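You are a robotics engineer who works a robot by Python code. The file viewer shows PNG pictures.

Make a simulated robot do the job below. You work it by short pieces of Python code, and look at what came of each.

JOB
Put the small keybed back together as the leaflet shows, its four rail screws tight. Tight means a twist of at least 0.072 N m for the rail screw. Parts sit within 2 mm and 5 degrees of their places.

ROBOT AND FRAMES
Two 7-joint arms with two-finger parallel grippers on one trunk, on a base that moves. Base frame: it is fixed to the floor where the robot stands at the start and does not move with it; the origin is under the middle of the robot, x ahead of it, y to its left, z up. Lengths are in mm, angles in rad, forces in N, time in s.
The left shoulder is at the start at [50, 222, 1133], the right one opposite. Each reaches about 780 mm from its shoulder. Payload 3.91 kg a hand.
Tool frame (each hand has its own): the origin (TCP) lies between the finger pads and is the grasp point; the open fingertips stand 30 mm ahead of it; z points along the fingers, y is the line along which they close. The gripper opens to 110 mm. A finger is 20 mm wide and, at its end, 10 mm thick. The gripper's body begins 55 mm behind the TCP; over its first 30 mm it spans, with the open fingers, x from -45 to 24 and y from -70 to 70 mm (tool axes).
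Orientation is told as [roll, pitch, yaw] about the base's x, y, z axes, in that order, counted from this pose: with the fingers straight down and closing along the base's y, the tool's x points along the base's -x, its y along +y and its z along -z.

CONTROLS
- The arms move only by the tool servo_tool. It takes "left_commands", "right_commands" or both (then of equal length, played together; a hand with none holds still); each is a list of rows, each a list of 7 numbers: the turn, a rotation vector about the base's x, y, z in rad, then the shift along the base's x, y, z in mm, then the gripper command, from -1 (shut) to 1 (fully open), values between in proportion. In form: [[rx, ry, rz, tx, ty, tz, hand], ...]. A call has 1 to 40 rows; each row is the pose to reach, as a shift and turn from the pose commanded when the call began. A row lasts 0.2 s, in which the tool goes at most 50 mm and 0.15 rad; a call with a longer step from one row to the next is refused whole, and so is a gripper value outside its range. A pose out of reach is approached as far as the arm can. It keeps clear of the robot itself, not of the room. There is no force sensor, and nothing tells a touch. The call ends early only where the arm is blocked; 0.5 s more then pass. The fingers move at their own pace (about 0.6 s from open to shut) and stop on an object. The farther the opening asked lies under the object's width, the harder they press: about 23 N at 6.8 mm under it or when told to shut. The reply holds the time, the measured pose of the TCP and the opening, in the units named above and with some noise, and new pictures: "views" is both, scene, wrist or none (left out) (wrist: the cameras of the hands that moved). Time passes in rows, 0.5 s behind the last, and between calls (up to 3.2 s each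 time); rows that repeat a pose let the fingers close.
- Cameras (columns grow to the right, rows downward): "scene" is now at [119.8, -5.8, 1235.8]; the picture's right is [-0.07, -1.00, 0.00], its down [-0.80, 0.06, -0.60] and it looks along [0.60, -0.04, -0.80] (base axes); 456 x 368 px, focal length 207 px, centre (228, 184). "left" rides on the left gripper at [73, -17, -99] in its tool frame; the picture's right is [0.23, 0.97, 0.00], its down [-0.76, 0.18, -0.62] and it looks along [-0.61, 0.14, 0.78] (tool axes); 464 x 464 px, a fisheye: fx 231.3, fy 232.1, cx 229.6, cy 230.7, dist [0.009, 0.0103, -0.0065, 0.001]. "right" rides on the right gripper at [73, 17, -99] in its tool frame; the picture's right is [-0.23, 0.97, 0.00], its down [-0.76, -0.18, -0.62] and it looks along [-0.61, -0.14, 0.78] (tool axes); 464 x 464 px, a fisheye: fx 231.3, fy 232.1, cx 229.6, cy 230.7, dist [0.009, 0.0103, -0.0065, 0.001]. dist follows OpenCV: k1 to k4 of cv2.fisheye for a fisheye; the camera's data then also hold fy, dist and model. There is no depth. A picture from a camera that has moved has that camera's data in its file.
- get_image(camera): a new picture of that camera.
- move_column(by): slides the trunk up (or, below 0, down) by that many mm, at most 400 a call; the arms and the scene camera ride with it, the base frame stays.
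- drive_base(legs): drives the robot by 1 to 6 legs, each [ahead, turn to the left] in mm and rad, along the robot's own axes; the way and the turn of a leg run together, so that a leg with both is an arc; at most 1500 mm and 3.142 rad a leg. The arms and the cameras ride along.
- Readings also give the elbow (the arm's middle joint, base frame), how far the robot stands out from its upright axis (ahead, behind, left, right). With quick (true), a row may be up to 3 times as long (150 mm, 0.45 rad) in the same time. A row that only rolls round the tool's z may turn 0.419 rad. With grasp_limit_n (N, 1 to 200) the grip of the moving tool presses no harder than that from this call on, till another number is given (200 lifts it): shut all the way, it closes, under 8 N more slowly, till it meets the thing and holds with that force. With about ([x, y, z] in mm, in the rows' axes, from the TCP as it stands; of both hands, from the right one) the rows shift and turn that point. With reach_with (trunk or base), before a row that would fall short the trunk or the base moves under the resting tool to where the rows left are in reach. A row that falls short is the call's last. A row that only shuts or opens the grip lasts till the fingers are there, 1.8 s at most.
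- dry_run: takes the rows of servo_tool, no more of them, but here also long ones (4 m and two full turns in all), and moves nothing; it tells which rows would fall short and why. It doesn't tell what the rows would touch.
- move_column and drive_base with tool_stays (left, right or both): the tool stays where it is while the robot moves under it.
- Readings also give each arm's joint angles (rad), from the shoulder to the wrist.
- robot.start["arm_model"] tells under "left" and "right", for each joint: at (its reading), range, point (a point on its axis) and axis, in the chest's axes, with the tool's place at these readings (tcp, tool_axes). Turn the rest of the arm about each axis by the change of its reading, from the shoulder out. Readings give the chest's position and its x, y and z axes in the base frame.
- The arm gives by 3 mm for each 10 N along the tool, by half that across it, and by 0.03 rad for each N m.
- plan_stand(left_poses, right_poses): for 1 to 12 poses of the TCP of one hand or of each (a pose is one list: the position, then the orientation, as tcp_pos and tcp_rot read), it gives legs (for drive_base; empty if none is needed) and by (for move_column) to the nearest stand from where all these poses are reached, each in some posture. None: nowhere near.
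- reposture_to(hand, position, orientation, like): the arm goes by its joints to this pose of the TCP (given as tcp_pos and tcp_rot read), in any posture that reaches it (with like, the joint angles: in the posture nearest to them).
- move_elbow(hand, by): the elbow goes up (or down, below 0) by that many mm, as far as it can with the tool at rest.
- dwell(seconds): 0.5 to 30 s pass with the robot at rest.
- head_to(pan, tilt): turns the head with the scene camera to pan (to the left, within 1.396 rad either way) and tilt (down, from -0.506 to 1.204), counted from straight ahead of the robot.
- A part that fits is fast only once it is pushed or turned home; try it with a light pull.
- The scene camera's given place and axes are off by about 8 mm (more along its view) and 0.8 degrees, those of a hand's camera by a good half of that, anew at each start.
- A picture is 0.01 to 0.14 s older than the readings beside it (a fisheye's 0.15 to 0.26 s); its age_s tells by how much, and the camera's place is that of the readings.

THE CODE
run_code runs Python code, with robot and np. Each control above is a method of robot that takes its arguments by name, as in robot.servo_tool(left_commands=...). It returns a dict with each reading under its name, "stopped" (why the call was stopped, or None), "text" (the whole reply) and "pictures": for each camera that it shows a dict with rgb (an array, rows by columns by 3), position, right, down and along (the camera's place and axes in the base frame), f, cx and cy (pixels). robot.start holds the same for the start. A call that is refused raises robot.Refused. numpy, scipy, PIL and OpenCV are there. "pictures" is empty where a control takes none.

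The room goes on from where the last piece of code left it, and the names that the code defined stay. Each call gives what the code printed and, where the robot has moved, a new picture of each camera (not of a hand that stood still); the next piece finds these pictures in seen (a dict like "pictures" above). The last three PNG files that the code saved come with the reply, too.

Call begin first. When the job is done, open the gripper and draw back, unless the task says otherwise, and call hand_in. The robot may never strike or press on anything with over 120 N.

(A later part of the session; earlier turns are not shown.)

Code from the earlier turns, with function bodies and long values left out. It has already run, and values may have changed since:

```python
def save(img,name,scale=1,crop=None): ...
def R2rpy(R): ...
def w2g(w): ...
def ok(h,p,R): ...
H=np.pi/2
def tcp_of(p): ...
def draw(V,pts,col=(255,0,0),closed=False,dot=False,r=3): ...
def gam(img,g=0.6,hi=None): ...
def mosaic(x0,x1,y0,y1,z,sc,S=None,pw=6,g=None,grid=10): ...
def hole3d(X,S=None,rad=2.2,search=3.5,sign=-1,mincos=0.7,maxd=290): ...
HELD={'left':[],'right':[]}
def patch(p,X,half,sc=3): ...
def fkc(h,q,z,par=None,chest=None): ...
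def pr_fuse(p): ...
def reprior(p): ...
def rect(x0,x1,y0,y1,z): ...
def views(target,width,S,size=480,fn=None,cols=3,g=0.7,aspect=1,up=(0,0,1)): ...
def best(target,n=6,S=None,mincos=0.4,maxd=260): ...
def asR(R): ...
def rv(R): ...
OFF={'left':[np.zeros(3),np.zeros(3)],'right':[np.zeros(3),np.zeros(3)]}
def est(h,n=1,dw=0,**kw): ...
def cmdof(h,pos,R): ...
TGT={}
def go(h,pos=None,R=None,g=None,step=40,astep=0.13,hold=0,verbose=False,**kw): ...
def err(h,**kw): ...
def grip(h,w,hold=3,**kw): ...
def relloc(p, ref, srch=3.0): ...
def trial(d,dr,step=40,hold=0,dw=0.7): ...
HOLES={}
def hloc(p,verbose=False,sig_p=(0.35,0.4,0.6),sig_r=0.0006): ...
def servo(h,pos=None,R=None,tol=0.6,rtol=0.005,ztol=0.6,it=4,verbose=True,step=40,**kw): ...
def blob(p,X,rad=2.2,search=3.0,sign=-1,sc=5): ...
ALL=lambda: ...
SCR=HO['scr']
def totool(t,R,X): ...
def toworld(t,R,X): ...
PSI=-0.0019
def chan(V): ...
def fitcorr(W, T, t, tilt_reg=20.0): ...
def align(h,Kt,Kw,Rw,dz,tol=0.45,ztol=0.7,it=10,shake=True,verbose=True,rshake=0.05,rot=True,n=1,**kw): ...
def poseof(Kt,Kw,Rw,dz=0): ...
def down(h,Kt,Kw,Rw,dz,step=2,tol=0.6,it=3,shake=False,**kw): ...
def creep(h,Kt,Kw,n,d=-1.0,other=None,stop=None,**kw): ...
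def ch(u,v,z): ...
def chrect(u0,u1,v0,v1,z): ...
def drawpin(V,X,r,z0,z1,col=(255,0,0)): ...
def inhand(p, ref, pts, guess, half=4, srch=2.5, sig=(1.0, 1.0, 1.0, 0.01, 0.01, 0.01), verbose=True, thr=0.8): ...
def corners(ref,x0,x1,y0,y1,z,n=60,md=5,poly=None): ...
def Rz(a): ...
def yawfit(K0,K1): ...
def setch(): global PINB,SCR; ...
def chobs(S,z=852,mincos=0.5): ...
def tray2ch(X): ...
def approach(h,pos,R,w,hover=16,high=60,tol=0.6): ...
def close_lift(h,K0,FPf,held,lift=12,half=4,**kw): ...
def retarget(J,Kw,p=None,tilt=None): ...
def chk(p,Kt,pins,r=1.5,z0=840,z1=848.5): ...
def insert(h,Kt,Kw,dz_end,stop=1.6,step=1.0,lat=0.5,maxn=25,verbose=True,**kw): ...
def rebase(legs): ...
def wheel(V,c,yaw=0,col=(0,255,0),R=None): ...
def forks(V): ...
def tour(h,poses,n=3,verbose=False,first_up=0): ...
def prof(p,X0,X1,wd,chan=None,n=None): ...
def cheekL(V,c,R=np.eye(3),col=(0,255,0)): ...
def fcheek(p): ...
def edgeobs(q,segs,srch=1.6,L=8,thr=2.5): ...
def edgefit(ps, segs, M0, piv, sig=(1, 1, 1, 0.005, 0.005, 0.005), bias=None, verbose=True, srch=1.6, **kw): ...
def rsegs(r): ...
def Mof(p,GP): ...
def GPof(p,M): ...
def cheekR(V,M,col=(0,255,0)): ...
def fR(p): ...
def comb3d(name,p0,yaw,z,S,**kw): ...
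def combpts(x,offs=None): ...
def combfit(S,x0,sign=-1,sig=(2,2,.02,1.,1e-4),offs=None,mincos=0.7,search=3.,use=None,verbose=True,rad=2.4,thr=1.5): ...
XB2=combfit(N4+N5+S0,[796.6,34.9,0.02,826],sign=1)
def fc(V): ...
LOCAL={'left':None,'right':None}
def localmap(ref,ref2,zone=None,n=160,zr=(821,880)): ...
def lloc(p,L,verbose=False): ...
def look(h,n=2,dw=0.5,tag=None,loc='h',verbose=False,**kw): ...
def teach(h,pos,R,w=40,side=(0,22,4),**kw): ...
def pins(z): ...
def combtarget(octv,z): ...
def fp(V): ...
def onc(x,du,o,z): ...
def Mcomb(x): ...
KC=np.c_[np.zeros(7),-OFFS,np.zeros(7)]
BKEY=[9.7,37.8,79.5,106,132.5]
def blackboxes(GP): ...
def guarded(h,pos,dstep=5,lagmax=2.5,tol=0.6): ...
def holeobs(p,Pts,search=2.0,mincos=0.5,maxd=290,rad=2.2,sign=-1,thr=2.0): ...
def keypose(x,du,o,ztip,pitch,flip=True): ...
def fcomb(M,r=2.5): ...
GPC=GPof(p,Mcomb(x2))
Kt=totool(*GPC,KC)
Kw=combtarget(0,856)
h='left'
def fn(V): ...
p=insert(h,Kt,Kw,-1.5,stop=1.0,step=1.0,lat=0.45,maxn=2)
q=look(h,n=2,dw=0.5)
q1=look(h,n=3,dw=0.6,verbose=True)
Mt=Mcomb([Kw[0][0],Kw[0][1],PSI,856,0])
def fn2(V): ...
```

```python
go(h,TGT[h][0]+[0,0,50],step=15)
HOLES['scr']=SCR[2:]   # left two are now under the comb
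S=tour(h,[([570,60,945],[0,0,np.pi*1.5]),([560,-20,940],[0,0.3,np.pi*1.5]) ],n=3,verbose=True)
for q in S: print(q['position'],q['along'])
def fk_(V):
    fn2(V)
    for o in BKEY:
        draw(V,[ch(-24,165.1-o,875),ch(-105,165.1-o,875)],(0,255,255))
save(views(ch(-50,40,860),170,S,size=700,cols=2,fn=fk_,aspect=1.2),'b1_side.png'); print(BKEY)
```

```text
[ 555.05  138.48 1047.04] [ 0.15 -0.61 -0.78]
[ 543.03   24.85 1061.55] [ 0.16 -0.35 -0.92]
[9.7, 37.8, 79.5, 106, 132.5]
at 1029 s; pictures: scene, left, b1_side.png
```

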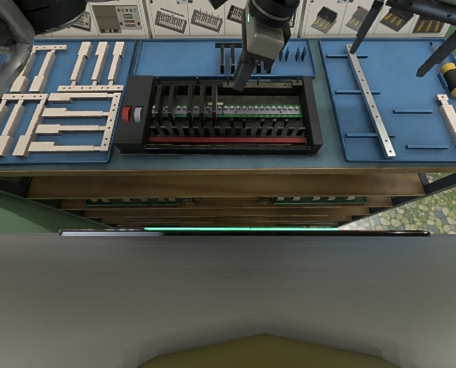

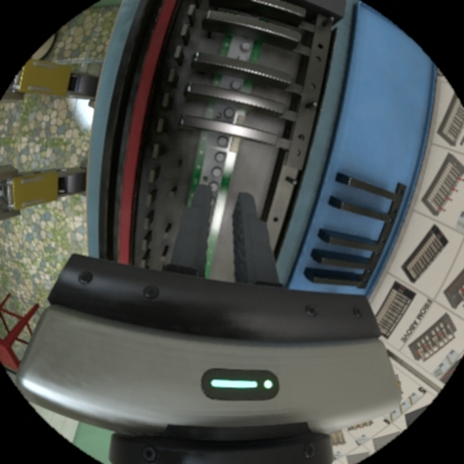

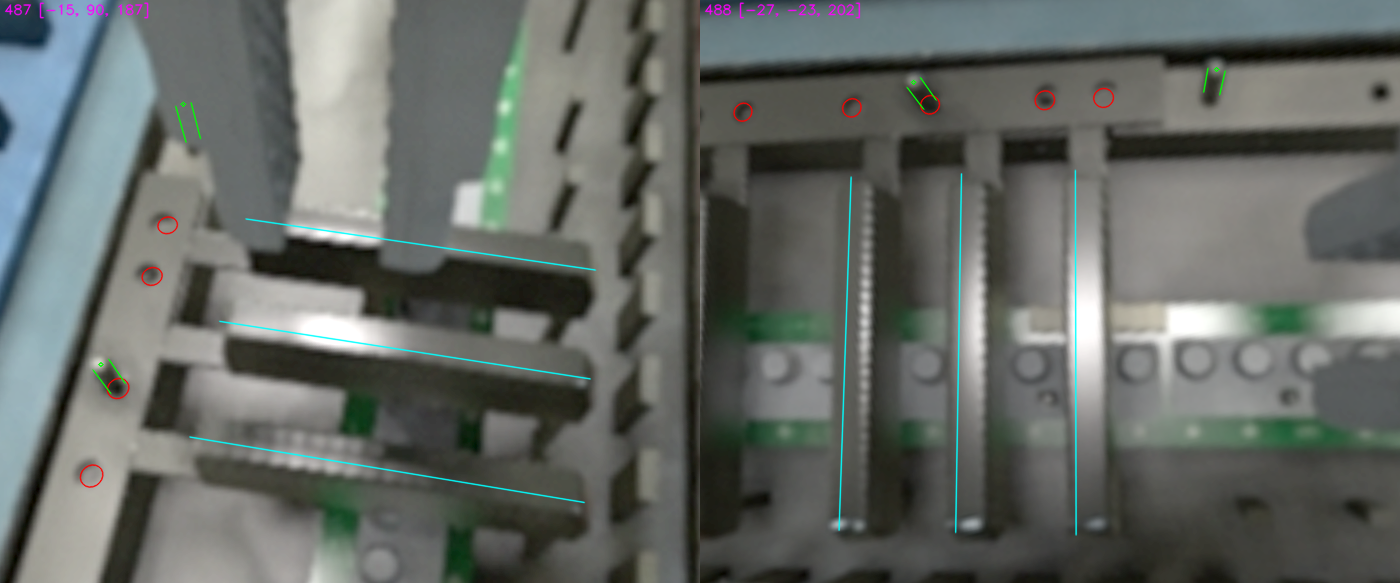

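```python
go('left',[560,150,1000],[0,0,np.pi*1.25]); go('left',[540,360,1000],[0,0,np.pi],g=w2g(40))
h='right'
go(h,[560,-200,990],[0,0,-1.8]); go(h,[570,-90,985],[0,0.25,-np.pi+0.02])
pos,Rg=keypose(XB2,-54,79.4,829,0.27); print(pos,R2rpy(Rg),ok(h,pos,Rg),ok(h,pos+[0,0,45],Rg))
M0=Mcomb([XB2[0],XB2[1],XB2[2],828,0]); GP0=(M0[0].T@(pos-M0[1]),M0[0].T@Rg)
Kt=totool(*GP0,KC); Kw=combtarget(1,856); Rw=Rz(PSI)@GP0[1]; print(poseof(Kt,Kw,Rw,21))
keep={k:HOLES.pop(k) for k in list(HOLES) if k!='scr'}
LB2=teach(h,poseof(Kt,Kw,Rw,21),Rw,w=17,side=(0,-22,4))
HOLES.update(keep)
q=LB2['ref']
Mt=Mcomb([Kw[0][0],Kw[0][1],PSI,852,0])
def fn3(V):
    for X in pins(871.5): drawpin(V,X,2,852,871.5,(0,255,0))
    for X in SCR: draw(V,[X],(255,0,0),dot=True,r=10)
save(views(ch(0,-70,858),260,[q],size=1300,cols=1,fn=fn3,aspect=3),'b2_teach.png')
```

```text
[735.6  -45.5  857.91] [ 0.    0.27 -3.13] (True, 'every row is in reach') (True, 'every row is in reach')
[557.86 -71.31 906.91]
  hloc n 2 res [0.01 0.1 ] d [-0.37  0.03 -0.14] [-0.19  0.02  0.05]
  hloc n 2 res [0.09 0.07] d [-0.44  0.52 -0.1 ] [-0.27 -0.13 -0.1 ]
  local map 73 z [826.04 843.01 852.13 857.67 876.25]
at 1043 s; pictures: scene, right, left, b2_teach.png
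```

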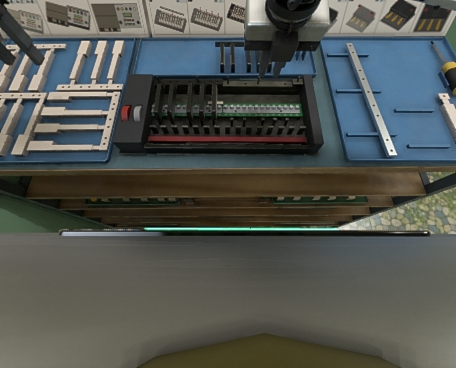

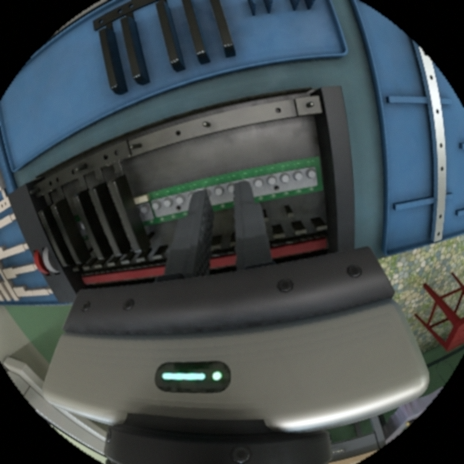

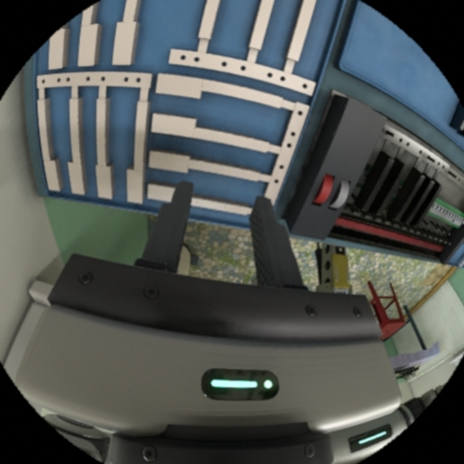

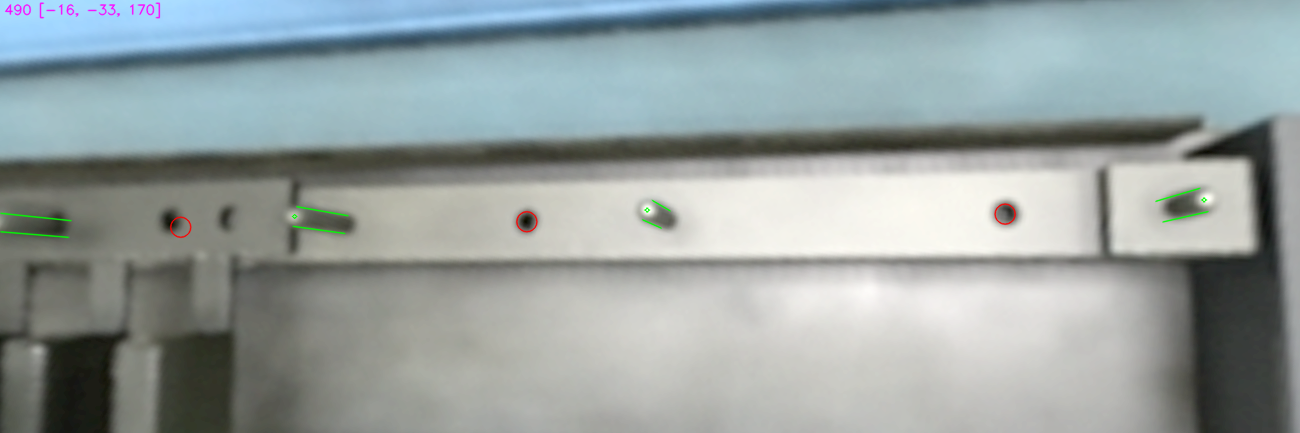

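```python
go(h,pos+[0,25,62],Rg,g=w2g(17),step=25); qa=look(h,n=3,dw=0.7,verbose=True)
go(h,pos+[0,0,40],Rg,step=15); qb=look(h,n=3,dw=0.7,verbose=True)
x0=[XB2[0],XB2[1],XB2[2],828,0]
for sg in(-1,0,1):
    try: xb=combfit([qa,qb],x0,sign=sg,sig=(2,2,.02,.3,1e-4))
    except Exception as e: print(sg,e)
def fn4(V):
    fcomb(Mcomb(x0))(V)
    for o in BKEY: draw(V,[onc(x0,-24,o,847),onc(x0,-105,o,847)],(0,255,255))
save(views(onc(x0,-40,70,835),220,[qa,qb],size=700,cols=2,fn=fn4,aspect=1.3),'b2_hover.png')
```

```text
combfit n 10 med 0.22 hole0 [796.69  34.17] yaw 0.0126 z 828.05 slope -0.0000
  combfit n 10 med 0.22 hole0 [796.69  34.17] yaw 0.0126 z 828.05 slope -0.0000
  combfit n 2 med 0.08 hole0 [796.52  32.79] yaw 0.0122 z 827.95 slope 0.0000
at 1048 s; pictures: scene, right, b2_hover.png
```

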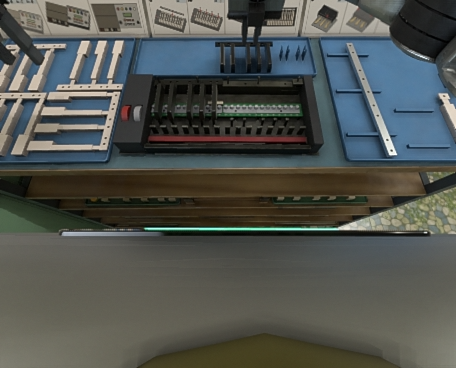

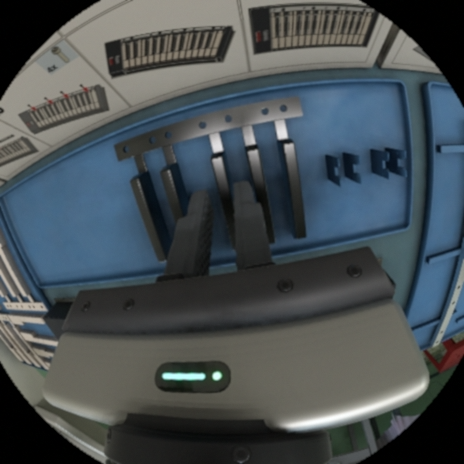

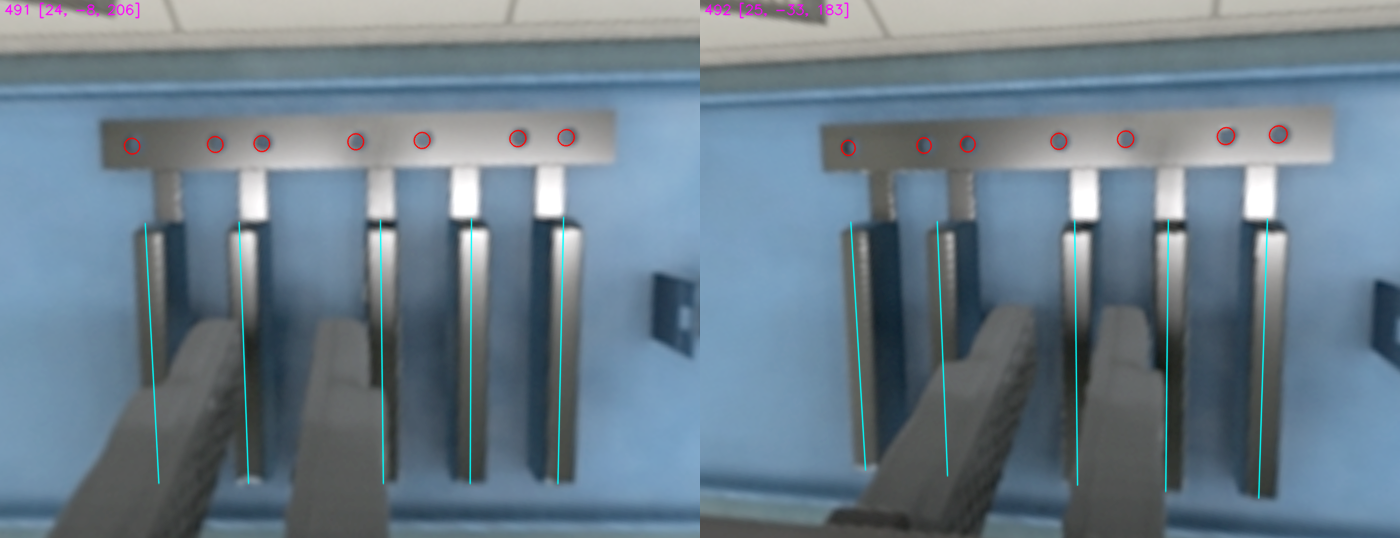

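```python
xb=combfit([qa,qb],x0,sign=-1,sig=(2,2,.02,.3,1e-4))
pos,Rg=keypose(xb,-54,79.4,829,0.27)
p=servo(h,pos+[0,0,26],Rg,step=5)
xb=combfit([p],xb,sign=-1,sig=(2,2,.02,.1,1e-4)); pos,Rg=keypose(xb,-54,79.4,829,0.27)
p=guarded(h,pos)
xb=combfit([p],xb,sign=-1,sig=(2,2,.02,.1,1e-4))
print('tcp in comb',GPof(p,Mcomb(xb))[0])
save(gam(p['rgb'],0.7),'b2_down.png',2)
```

```text
combfit n 10 med 0.22 hole0 [796.69  34.17] yaw 0.0126 z 828.05 slope -0.0000
  servo right 2 at [735.66 -46.1  884.07] e [-0.03 -0.09  0.16] [2.4 1.1 2.2] n 0
  combfit n 4 med 0.07 hole0 [796.78  34.12] yaw 0.0139 z 828.06 slope 0.0000
  servo right 2 at [735.53 -45.27 856.91] e [-0.36  0.86 -1.  ] [2.6 1.5 1.2] n 0
  combfit n 6 med 0.18 hole0 [796.33  34.68] yaw 0.0133 z 828.05 slope -0.0000
tcp in comb [-61.86 -79.14  28.86]
at 1059 s; pictures: scene, right, b2_down.png
```

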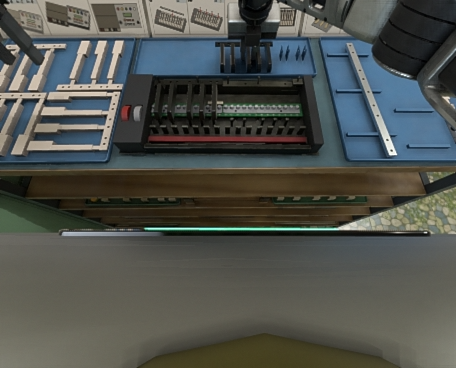

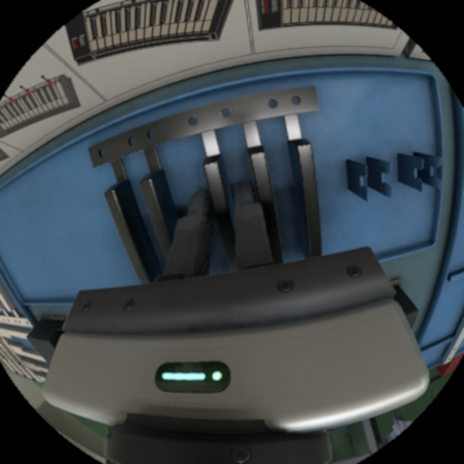

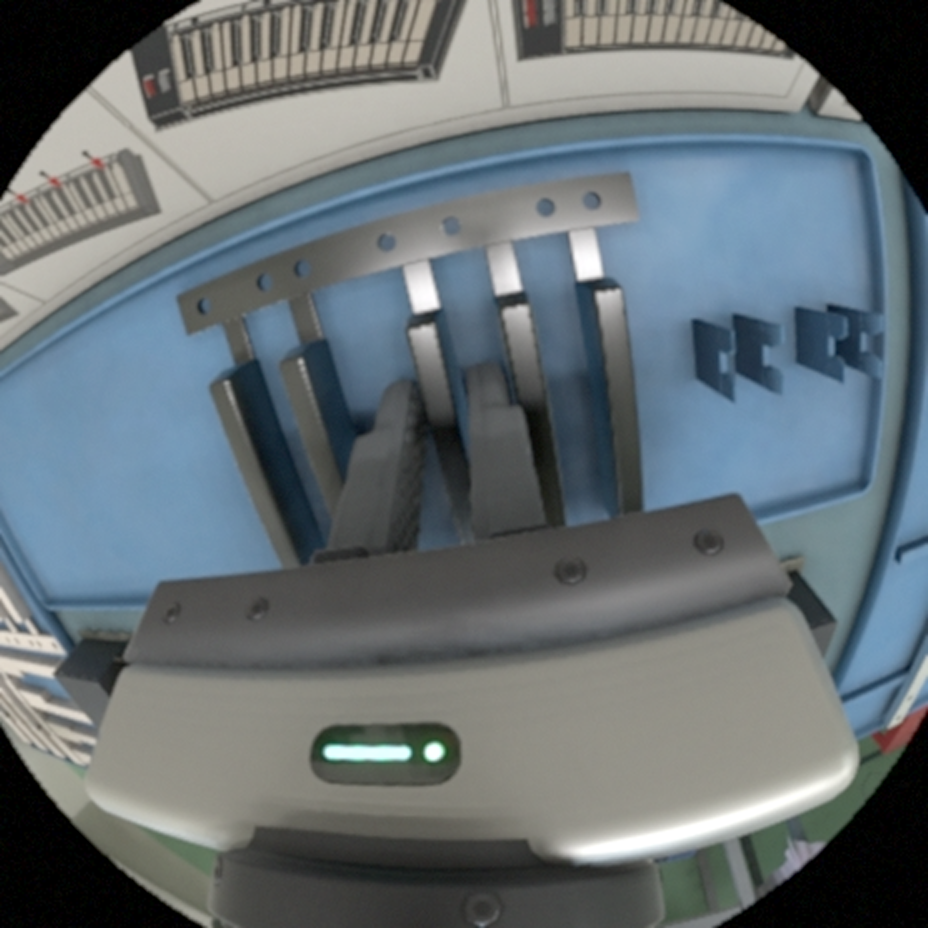

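```python
grip(h,0,hold=6)
p1=look(h,n=3,dw=0.5); x1=combfit([p1],xb,sign=-1,sig=(2,2,.02,.1,1e-4)); GPC=GPof(p1,Mcomb(x1)); print(GPC[0],R2rpy(GPC[1]))
go(h,TGT[h][0]+[0,0,12],step=2)
p=look(h,n=4,dw=0.7); M=Mof(p,GPC); xg=[M[1][0],M[1][1],np.arctan2(-M[0][0,1],M[0][1,1]),M[1][2],-M[0][2,1]]; print(np.round(xg,4))
x2=combfit([p],xg,sign=0,sig=(2,2,.02,1,.005)); x2m=combfit([p],xg,sign=-1,sig=(2,2,.02,1,.005))
save(views(M[1]+[0,-70,0],220,[p],size=1300,cols=1,fn=fcomb(M),aspect=3),'b2_lift.png')
```

```text
grip right asked 0 reads 10.3
  combfit n 6 med 0.12 hole0 [796.31  34.73] yaw 0.0134 z 828.05 slope -0.0000
[-61.85 -79.19  28.89] [-0.    0.27  3.14]
[796.7   33.8    0.01 840.67   0.  ]
  combfit n 7 med 0.06 hole0 [796.76  33.74] yaw 0.0132 z 839.78 slope 0.0005
  combfit n 7 med 0.06 hole0 [796.76  33.74] yaw 0.0132 z 839.78 slope 0.0005
at 1063 s; pictures: scene, right, b2_lift.png
```

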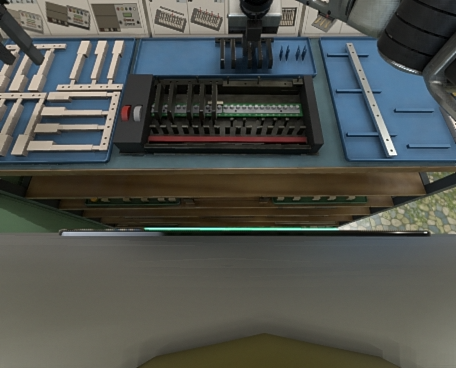

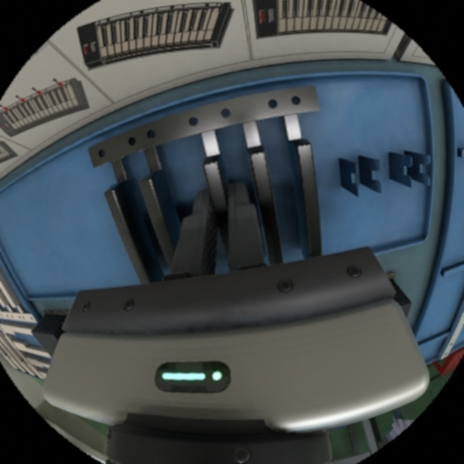

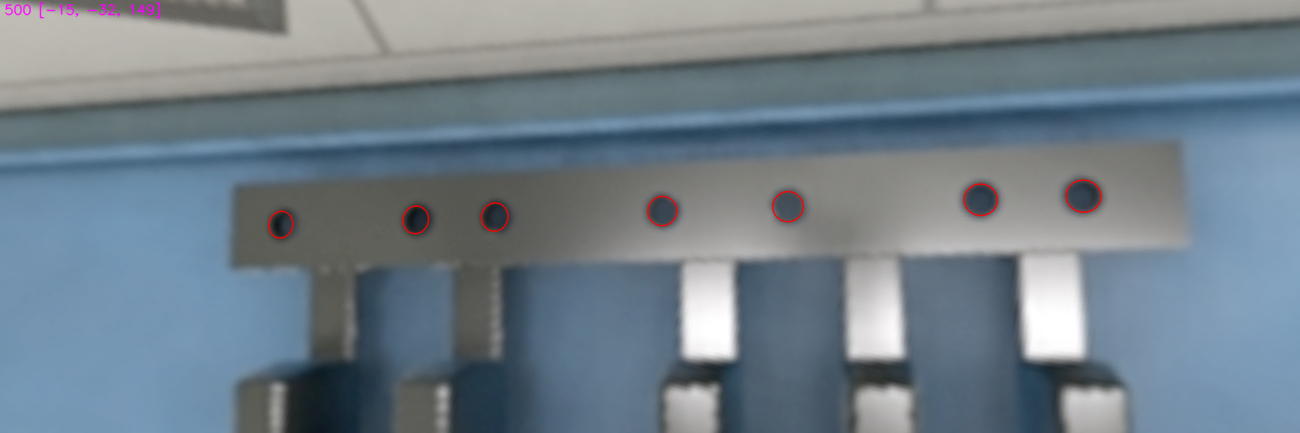

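```python
Kt=totool(*GPC,KC); HELD[h]=blackboxes(GPC); Kw=combtarget(1,856); Rw=Rz(PSI)@GPC[1]
go(h,TGT[h][0]+[0,0,68],step=12)
go(h,poseof(Kt,Kw,Rw,52),Rw,step=25,hold=1)
LOCAL[h]=LB2
go(h,poseof(Kt,Kw,Rw,22),Rw,step=8)
p=align(h,Kt,Kw,Rw,22,tol=0.45,it=10)
p=look(h,n=4,dw=0.5); M=Mof(p,GPC)
def fn(V):
    fcomb(M)(V)
    for X in pins(871.5): drawpin(V,X,2,852,871.5,(0,255,0))
save(views(ch(0,-70,872),230,[p],size=1300,cols=1,fn=fn,aspect=2.8),'b2_hover2.png')
```

```text
align 0 mean [-0.21  0.24 -0.41] lat 0.35 latr 0.05 zspread 0.21 er [ 1.5  3.3 -0.8] n (None, 22, 0.11)
at 1069 s; pictures: scene, right, b2_hover2.png
```

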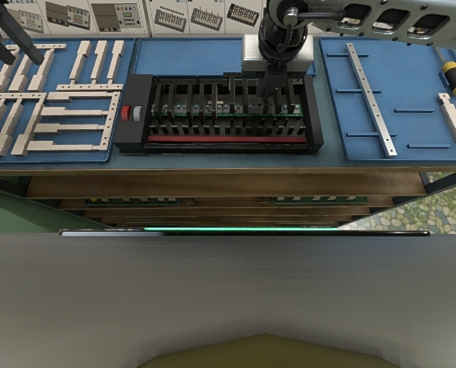

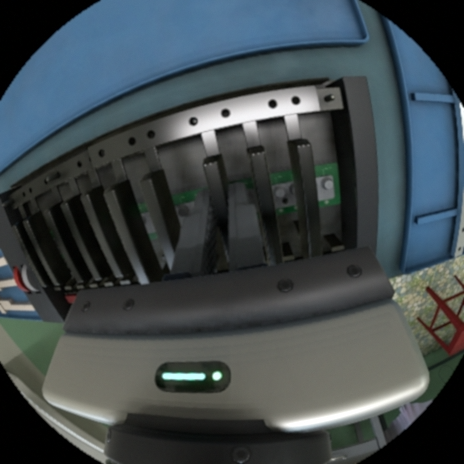

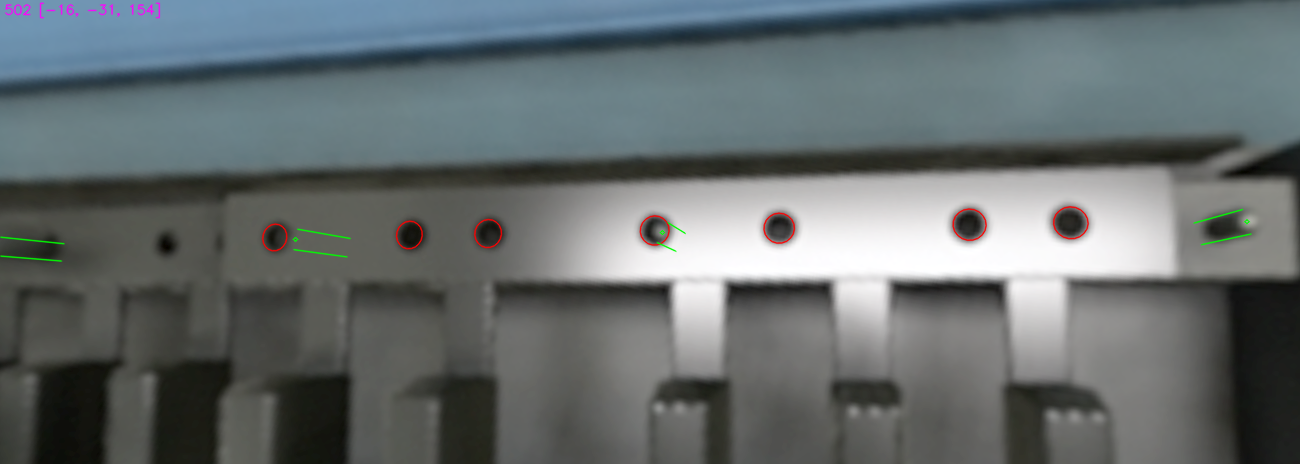

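```python
p=insert(h,Kt,Kw,11,stop=1.7,step=1.0,lat=0.5)
M=Mof(p,GPC)
save(views(ch(0,-70,866),230,[p],size=1300,cols=1,fn=fn,aspect=2.8),'b2_ins1.png')
```

```text
ins [-0.19  0.13 20.56] lat 0.27 lag -0.28 er [ 1.9  2.8 -0.7] n (None, 24, 0.14)
  ins [-0.19  0.14 19.35] lat 0.28 lag -0.50 er [ 1.9  2.8 -0.7] n (None, 22, 0.14)
  ins [-0.15  0.21 18.18] lat 0.28 lag -0.63 er [ 1.2  3.1 -0.7] n (None, 25, 0.16)
  ins [-0.13  0.22 18.22] lat 0.28 lag 0.40 er [ 1.3  3.  -0.7] n (None, 24, 0.17)
  ins [-0.09  0.17 16.06] lat 0.22 lag -0.79 er [ 1.3  2.6 -0.9] n (None, 24, 0.13)
  ins [-0.13  0.2  16.11] lat 0.27 lag 0.26 er [ 1.5  2.6 -0.6] n (None, 25, 0.23)
  ins [-0.05  0.12 14.44] lat 0.15 lag -0.41 er [ 1.6  2.6 -0.7] n (None, 27, 0.23)
  ins [-0.06  0.23 13.2 ] lat 0.26 lag -0.59 er [ 1.6  3.6 -0.7] n (None, 26, 0.16)
  ins [-0.02  0.22 12.04] lat 0.23 lag -0.79 er [ 1.4  3.  -0.5] n (None, 26, 0.17)
  ins [ 0.02  0.24 12.08] lat 0.25 lag 0.25 er [ 1.5  3.  -0.7] n (None, 27, 0.16)
  ins [ 0.01  0.19 10.88] lat 0.20 lag 0.09 er [ 1.8  3.6 -0.7] n (None, 27, 0.19)
  reached
at 1079 s; pictures: scene, right, b2_ins1.png
```

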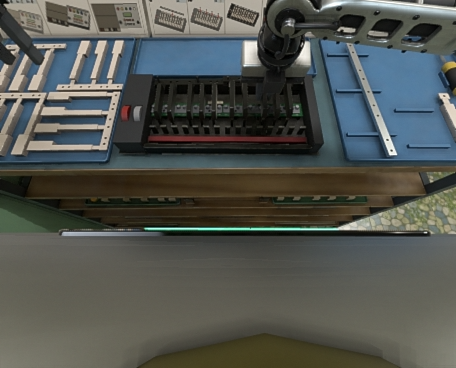

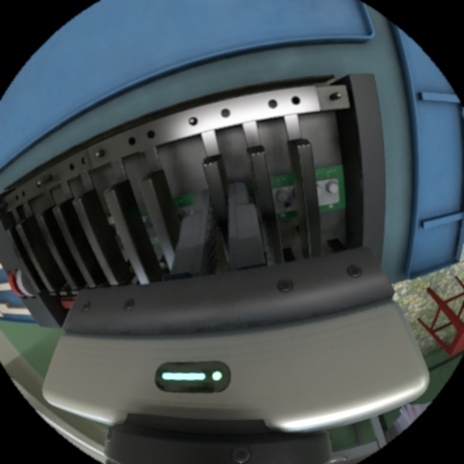

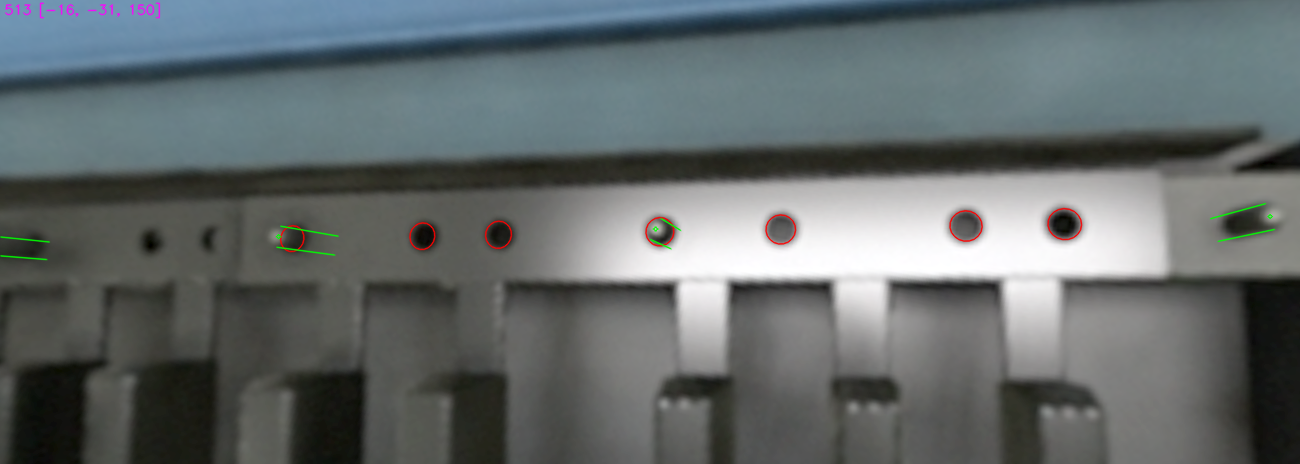

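```python
p=insert(h,Kt,Kw,-1.5,stop=1.0,step=1.0,lat=0.5,maxn=15)
M=Mof(p,GPC)
save(views(ch(0,-70,858),230,[p],size=1300,cols=1,fn=fn,aspect=2.8),'b2_ins2.png')
```

```text
ins [0.   0.24 9.66] lat 0.24 lag -0.15 er [ 1.4  3.3 -0.7] n (None, 27, 0.12)
  ins [0.05 0.21 8.47] lat 0.23 lag -0.38 er [ 1.7  2.6 -0.6] n (None, 26, 0.21)
  ins [-0.64  0.09  7.08] lat 0.69 lag -0.73 er [ 2.2  3.4 -0.7] n (None, 28, 0.16)
  ins [-0.59  0.3   6.99] lat 0.68 lag 0.16 er [ 2.   3.  -0.3] n (None, 28, 0.16)
  ins [0.39 0.29 5.29] lat 0.50 lag -0.51 er [ 1.8  3.6 -0.4] n (None, 29, 0.18)
  ins [0.5  0.47 4.43] lat 0.73 lag -0.47 er [ 3.5  2.  -0.8] n (None, 29, 0.17)
  ins [0.45 0.34 4.41] lat 0.59 lag 0.51 er [ 3.4  2.1 -0.5] n (None, 29, 0.17)
  ins [-0.28  0.41  4.05] lat 0.57 lag 1.00 er [ 6.2  0.  -1.7] n (None, 30, 0.17)
  resistance
at 1087 s; pictures: scene, right, b2_ins2.png
```

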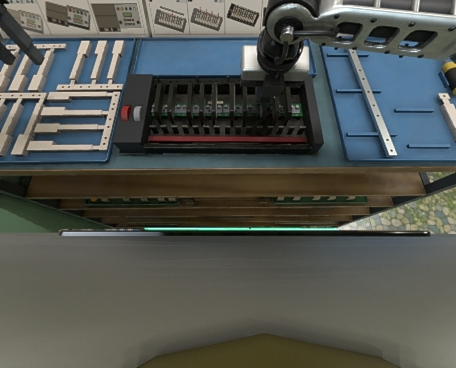

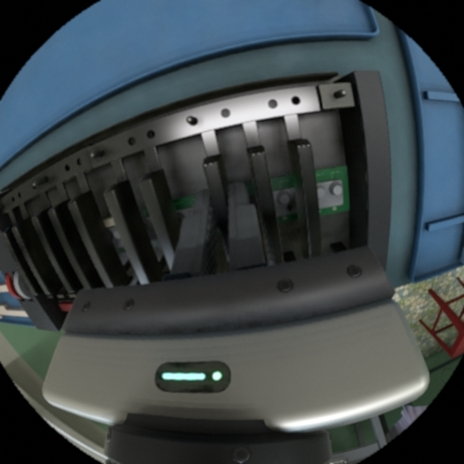

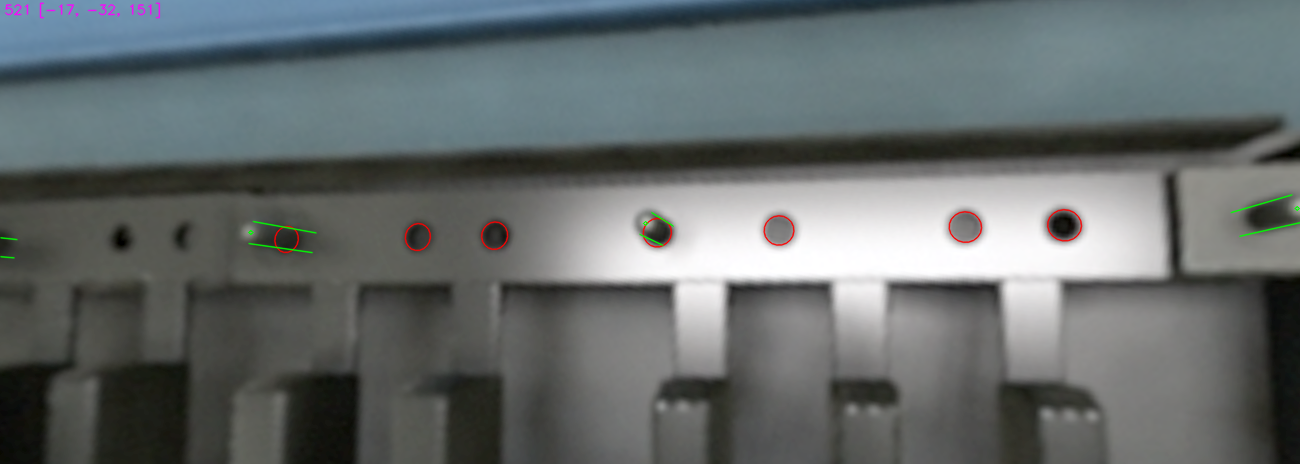

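```python
go(h,TGT[h][0]+[0,0,3],step=1.5)
Kw2=Kw+[0,-0.5,0]
OFF[h][0][1]-=0.9; go(h)
for i in range(5):
    p=look(h,n=1,dw=0.6); t,R=tcp_of(p); e=toworld(t,R,Kt)-Kw2; print(e.mean(0),(rv(R@Rw.T)*1000).round(1),p['nloc'])
    if abs(e.mean(0)[1])<0.3: break
    OFF[h][0][1]-=0.7*e.mean(0)[1]; go(h)
M=Mof(p,GPC)
save(views(ch(0,5,858),70,[p],size=900,cols=1,fn=fn,aspect=1.8),'b2_ins3.png')
```

```text
[-0.56  0.78  6.29] [ 1.7  3.5 -0.7] (None, 29, 0.16)
[ 0.52 -0.28  6.08] [ 2.   4.  -0.7] (None, 27, 0.18)
at 1090 s; pictures: scene, b2_ins3.png
```

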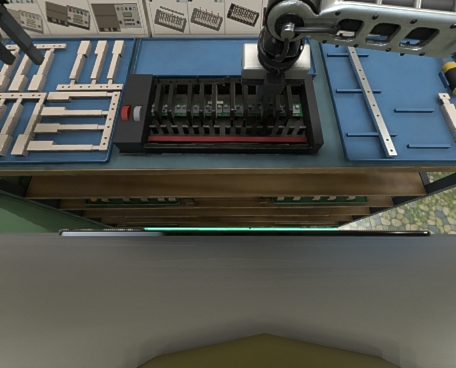

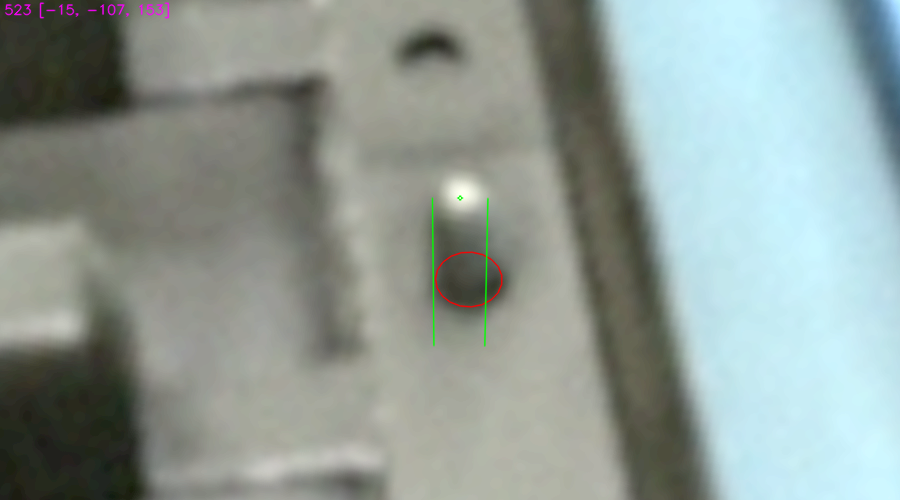

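```python
p=insert(h,Kt,Kw2,-1.5,stop=1.0,step=1.0,lat=0.6,maxn=10)
M=Mof(p,GPC)
save(views(ch(0,-70,858),230,[p],size=1300,cols=1,fn=fn,aspect=2.8),'b2_ins4.png')
```

```text
ins [ 0.59 -0.28  4.88] lat 0.68 lag 0.08 er [ 2.1  3.5 -0.6] n (None, 27, 0.13)
  ins [ 0.54 -0.36  4.01] lat 0.81 lag 0.05 er [5.2 1.3 2.8] n (None, 29, 0.18)
  ins [ 0.54 -0.29  2.74] lat 0.68 lag -0.05 er [2.9 3.7 1.1] n (None, 28, 0.19)
  ins [ 0.67 -0.28  1.41] lat 0.75 lag -0.41 er [1.4 3.  0.4] n (None, 30, 0.19)
  ins [-0.16 -0.34  0.94] lat 0.40 lag 0.02 er [-1.8  1.1  0.7] n (None, 29, 0.16)
  ins [-0.17 -0.35  0.89] lat 0.40 lag 0.97 er [-1.5  1.1  0.4] n (None, 31, 0.2)
  ins [-0.18 -0.35  0.91] lat 0.41 lag 1.98 er [-0.6  1.1  0.4] n (None, 29, 0.2)
  resistance
at 1096 s; pictures: scene, right, b2_ins4.png
```

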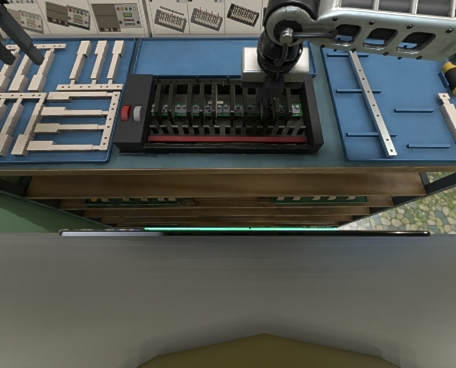

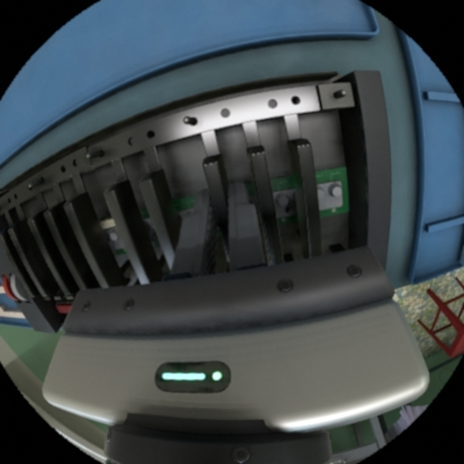

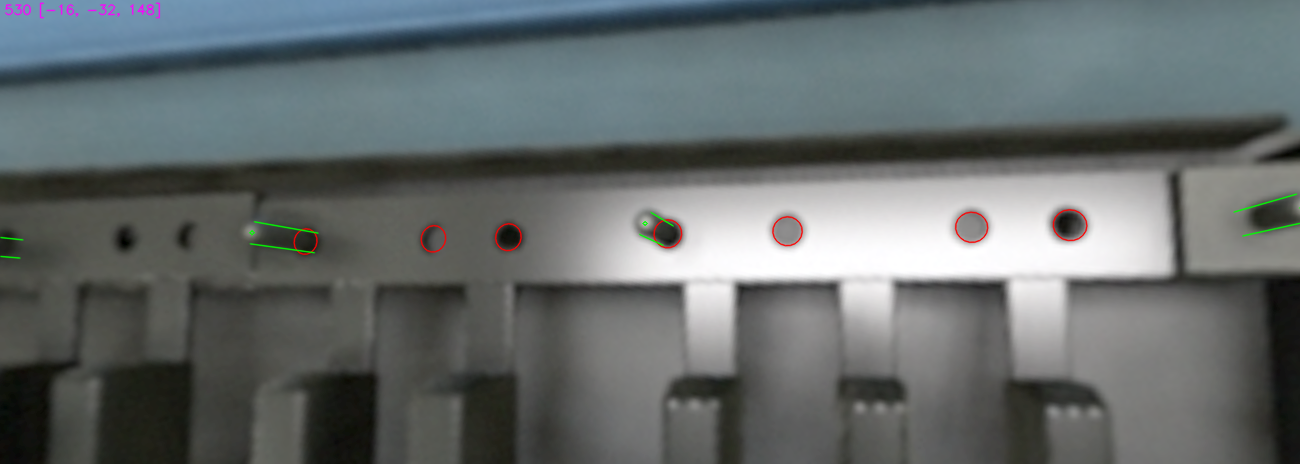

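```python
go(h,TGT[h][0]+[0,0,1.5],step=1.5)
grip(h,16.5,hold=5); HELD[h]=[]
go(h,TGT[h][0]+[0,0,24],step=3)
q1=look(h,n=3,dw=0.6,verbose=True); LOCAL[h]=None
HOLES.pop('scr',None)
go(h,TGT[h][0]+[0,0,45],step=15)
S=[q1]+tour(h,[([560,15,935],[0,0.2,-np.pi]),([560,90,935],[0,0.2,-np.pi]),([590,15,930],[0,-0.25,-np.pi])],n=3,verbose=True)
def fn5(V):
    for k in(0,1):
        K=combtarget(k,856); fcomb(Mcomb([K[0][0],K[0][1],PSI,856,0]))(V)
    for X in pins(871.5): drawpin(V,X,2,856,871.5,(0,255,0))
save(views(ch(-10,5,856),130,S,size=700,cols=2,fn=fn5,aspect=1.6),'b12.png')
for k in(0,1):
    K=combtarget(k,856); print(K[0]); combfit(S,[K[0][0],K[0][1],PSI,856,0],sign=-1,sig=(2,2,.02,2,.01),use=[1,2,5,6],search=1.5)
```

```text
grip right asked 16.5 reads 16.3
  lloc n 49 med 0.18 d [ 0.01 -0.24  0.19] [-0.05 -0.57 -0.48] vs hloc [ 0.01 -0.24  0.19]
[620.32 173.07 856.  ]
  combfit n 11 med 0.33 hole0 [619.69 172.08] yaw 0.0141 z 855.69 slope 0.0035
[620.01   7.97 856.  ]
  combfit n 12 med 0.15 hole0 [619.53   7.02] yaw 0.0043 z 856.22 slope -0.0030
at 1106 s; pictures: scene, right, b12.png
```

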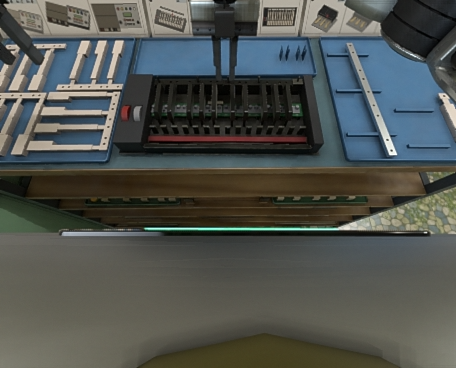

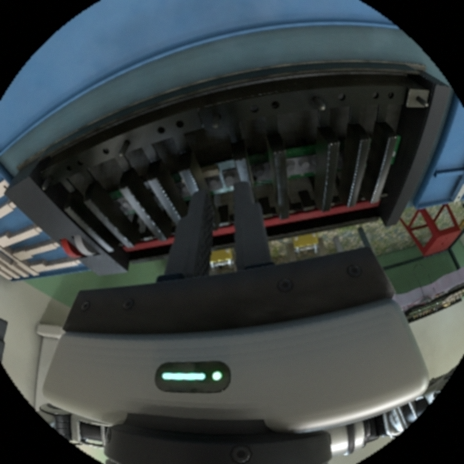

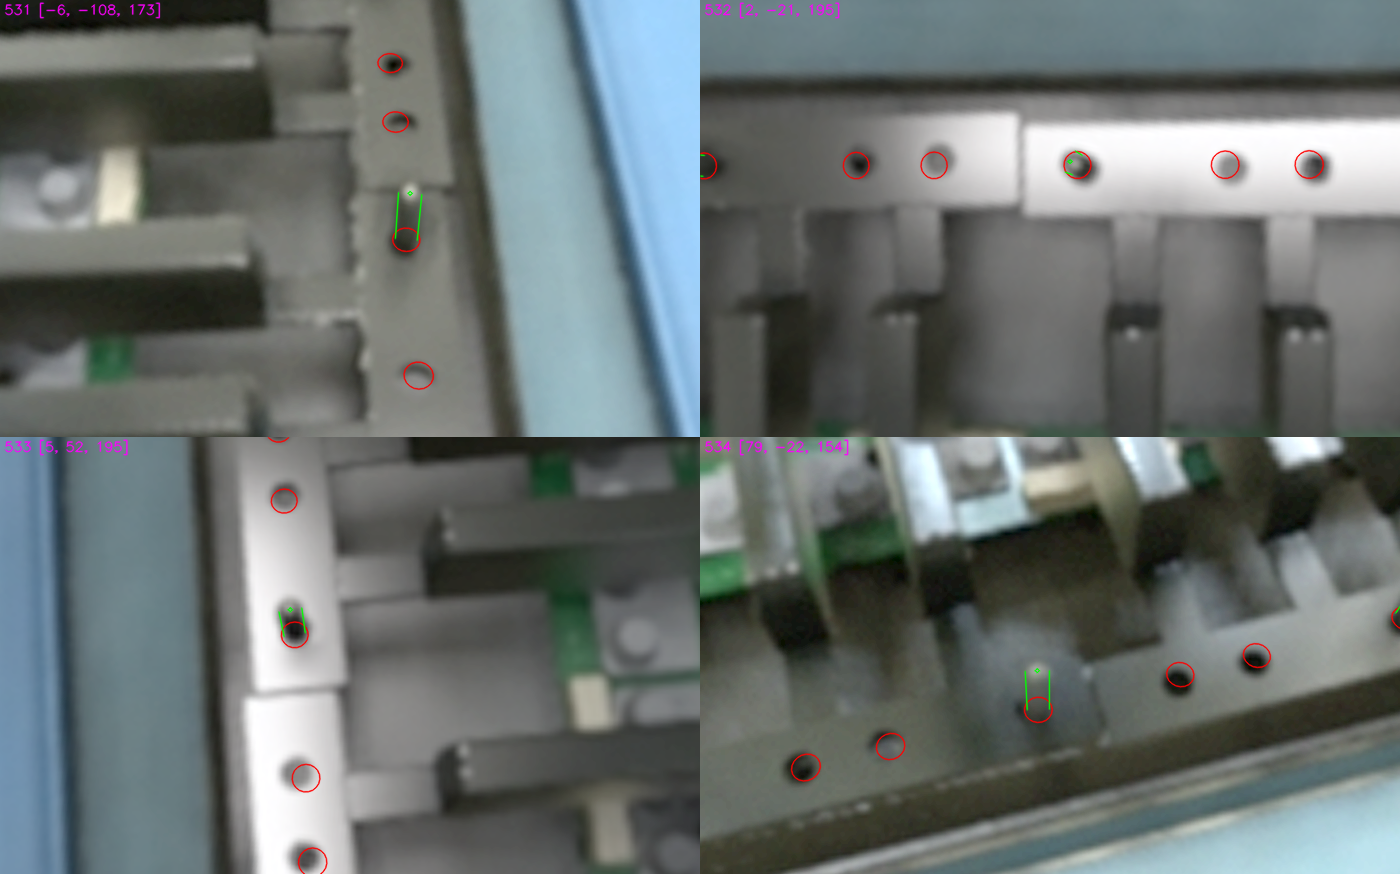

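```python
go(h,[560,-60,990],[0,0,-np.pi]); go(h,[520,-420,990],[0,0,-np.pi])
SS=tour(h,[([450,-540,925],[0,0,-np.pi]),([440,-590,925],[0,0,-np.pi]),([500,-480,900],[0,0,-2.2]),([500,-500,910],[0,0,-H]),([560,-500,910],[0,0,-H]),([460,-500,910],[0,0,-H])],n=3,verbose=True)
for q in SS: print(q['id'],q['position'],q['along'])
save(views([505,-572,845],170,SS,size=700,cols=2,aspect=1.7),'scr1.png')
```

```text
hloc n 4 res [0.14 0.04 0.02 0.06] d [-0.7   0.06 -0.24] [-0.23 -0.1  -0.33]
  hloc n 1 res [0.07] d [-0.19  0.08 -0.34] [ 0.03 -0.13 -0.05]
  hloc n 1 res [0.05] d [ 0.17  0.06 -0.02] [0.04 0.09 0.01]
  hloc n 1 res [0.05] d [-0.06  0.14 -0.29] [ 0.07 -0.05 -0.07]
535 [ 524.38 -564.7  1026.22] [-0.61  0.14 -0.78]
536 [ 513.3  -613.07 1027.07] [-0.61  0.14 -0.78]
537 [ 561.69 -433.6  1002.96] [-0.47 -0.41 -0.78]
538 [ 521.78 -425.26 1013.07] [-0.14 -0.61 -0.78]
539 [ 582.87 -424.64 1012.52] [-0.14 -0.61 -0.78]
540 [ 481.91 -424.12 1012.81] [-0.14 -0.61 -0.78]
at 1120 s; pictures: scene, right, scr1.png
```

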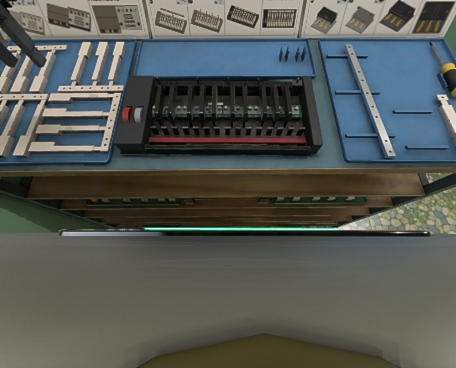

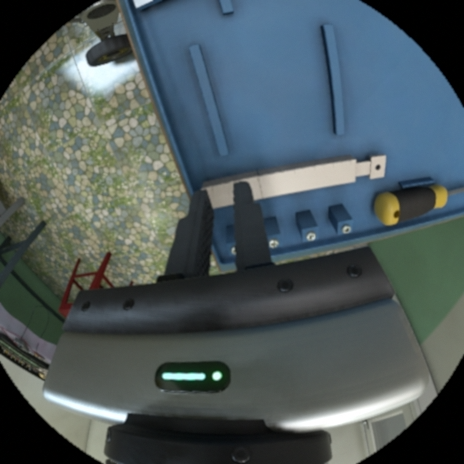

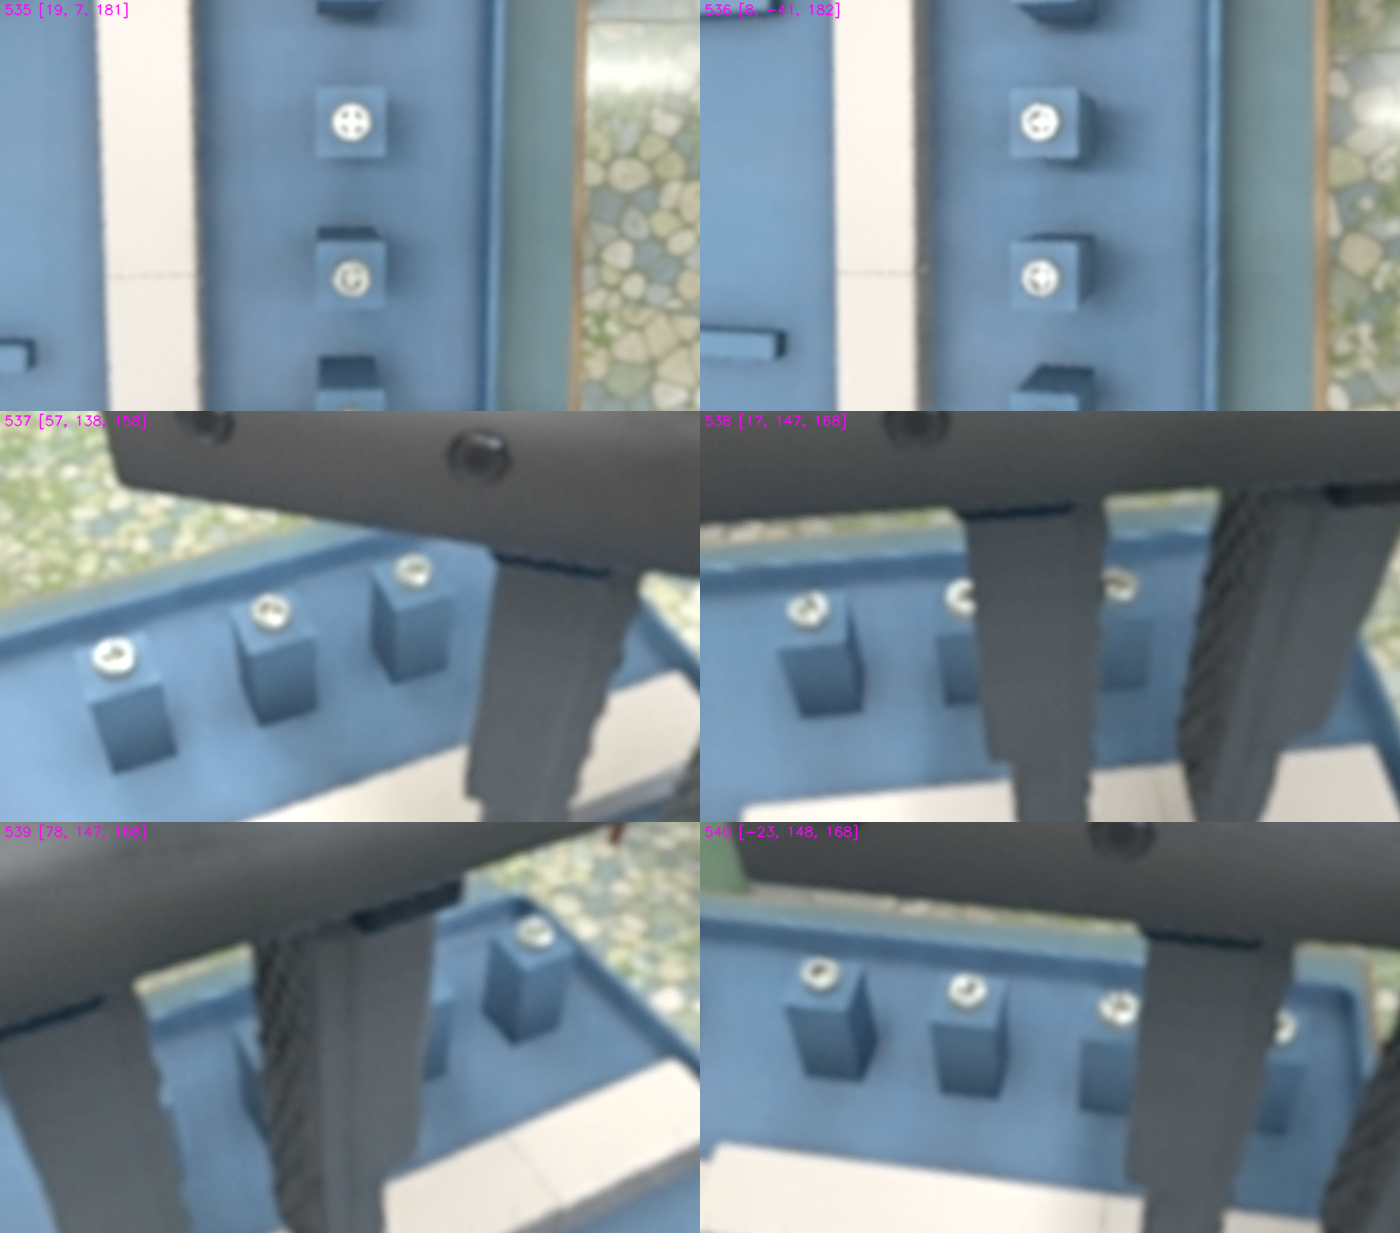

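```python
SH_=[]
for x in (450,486,522,559):
    X,n_,e_=hole3d([x,-572,854],SS,rad=4.3,search=6,sign=1,mincos=0.5); print(X,n_,e_); SH_.append(X)
SS2=tour(h,[([600,-540,925],[0,0,-np.pi]),([690,-540,935],[0,0.3,-np.pi]),([520,-545,905],[0,0.5,-np.pi])],n=3,verbose=True)
save(mosaic(425,815,-610,-490,845,3.3,S=SS[:2]+SS2,g=0.8),'scr2.png')
```

```text
[nan nan nan] 0 0
[ 488.86 -571.82  855.33] 2 0.18
[ 524.82 -571.83  855.63] 3 0.15
[ 560.79 -571.84  855.64] 3 0.17
  hloc n 1 res [0.04] d [-0.11 -0.1   0.08] [-0.06  0.06  0.01]
  hloc n 1 res [0.16] d [-0.34  0.53 -0.06] [-0.26 -0.16 -0.13]
at 1128 s; pictures: scene, right, scr2.png
```

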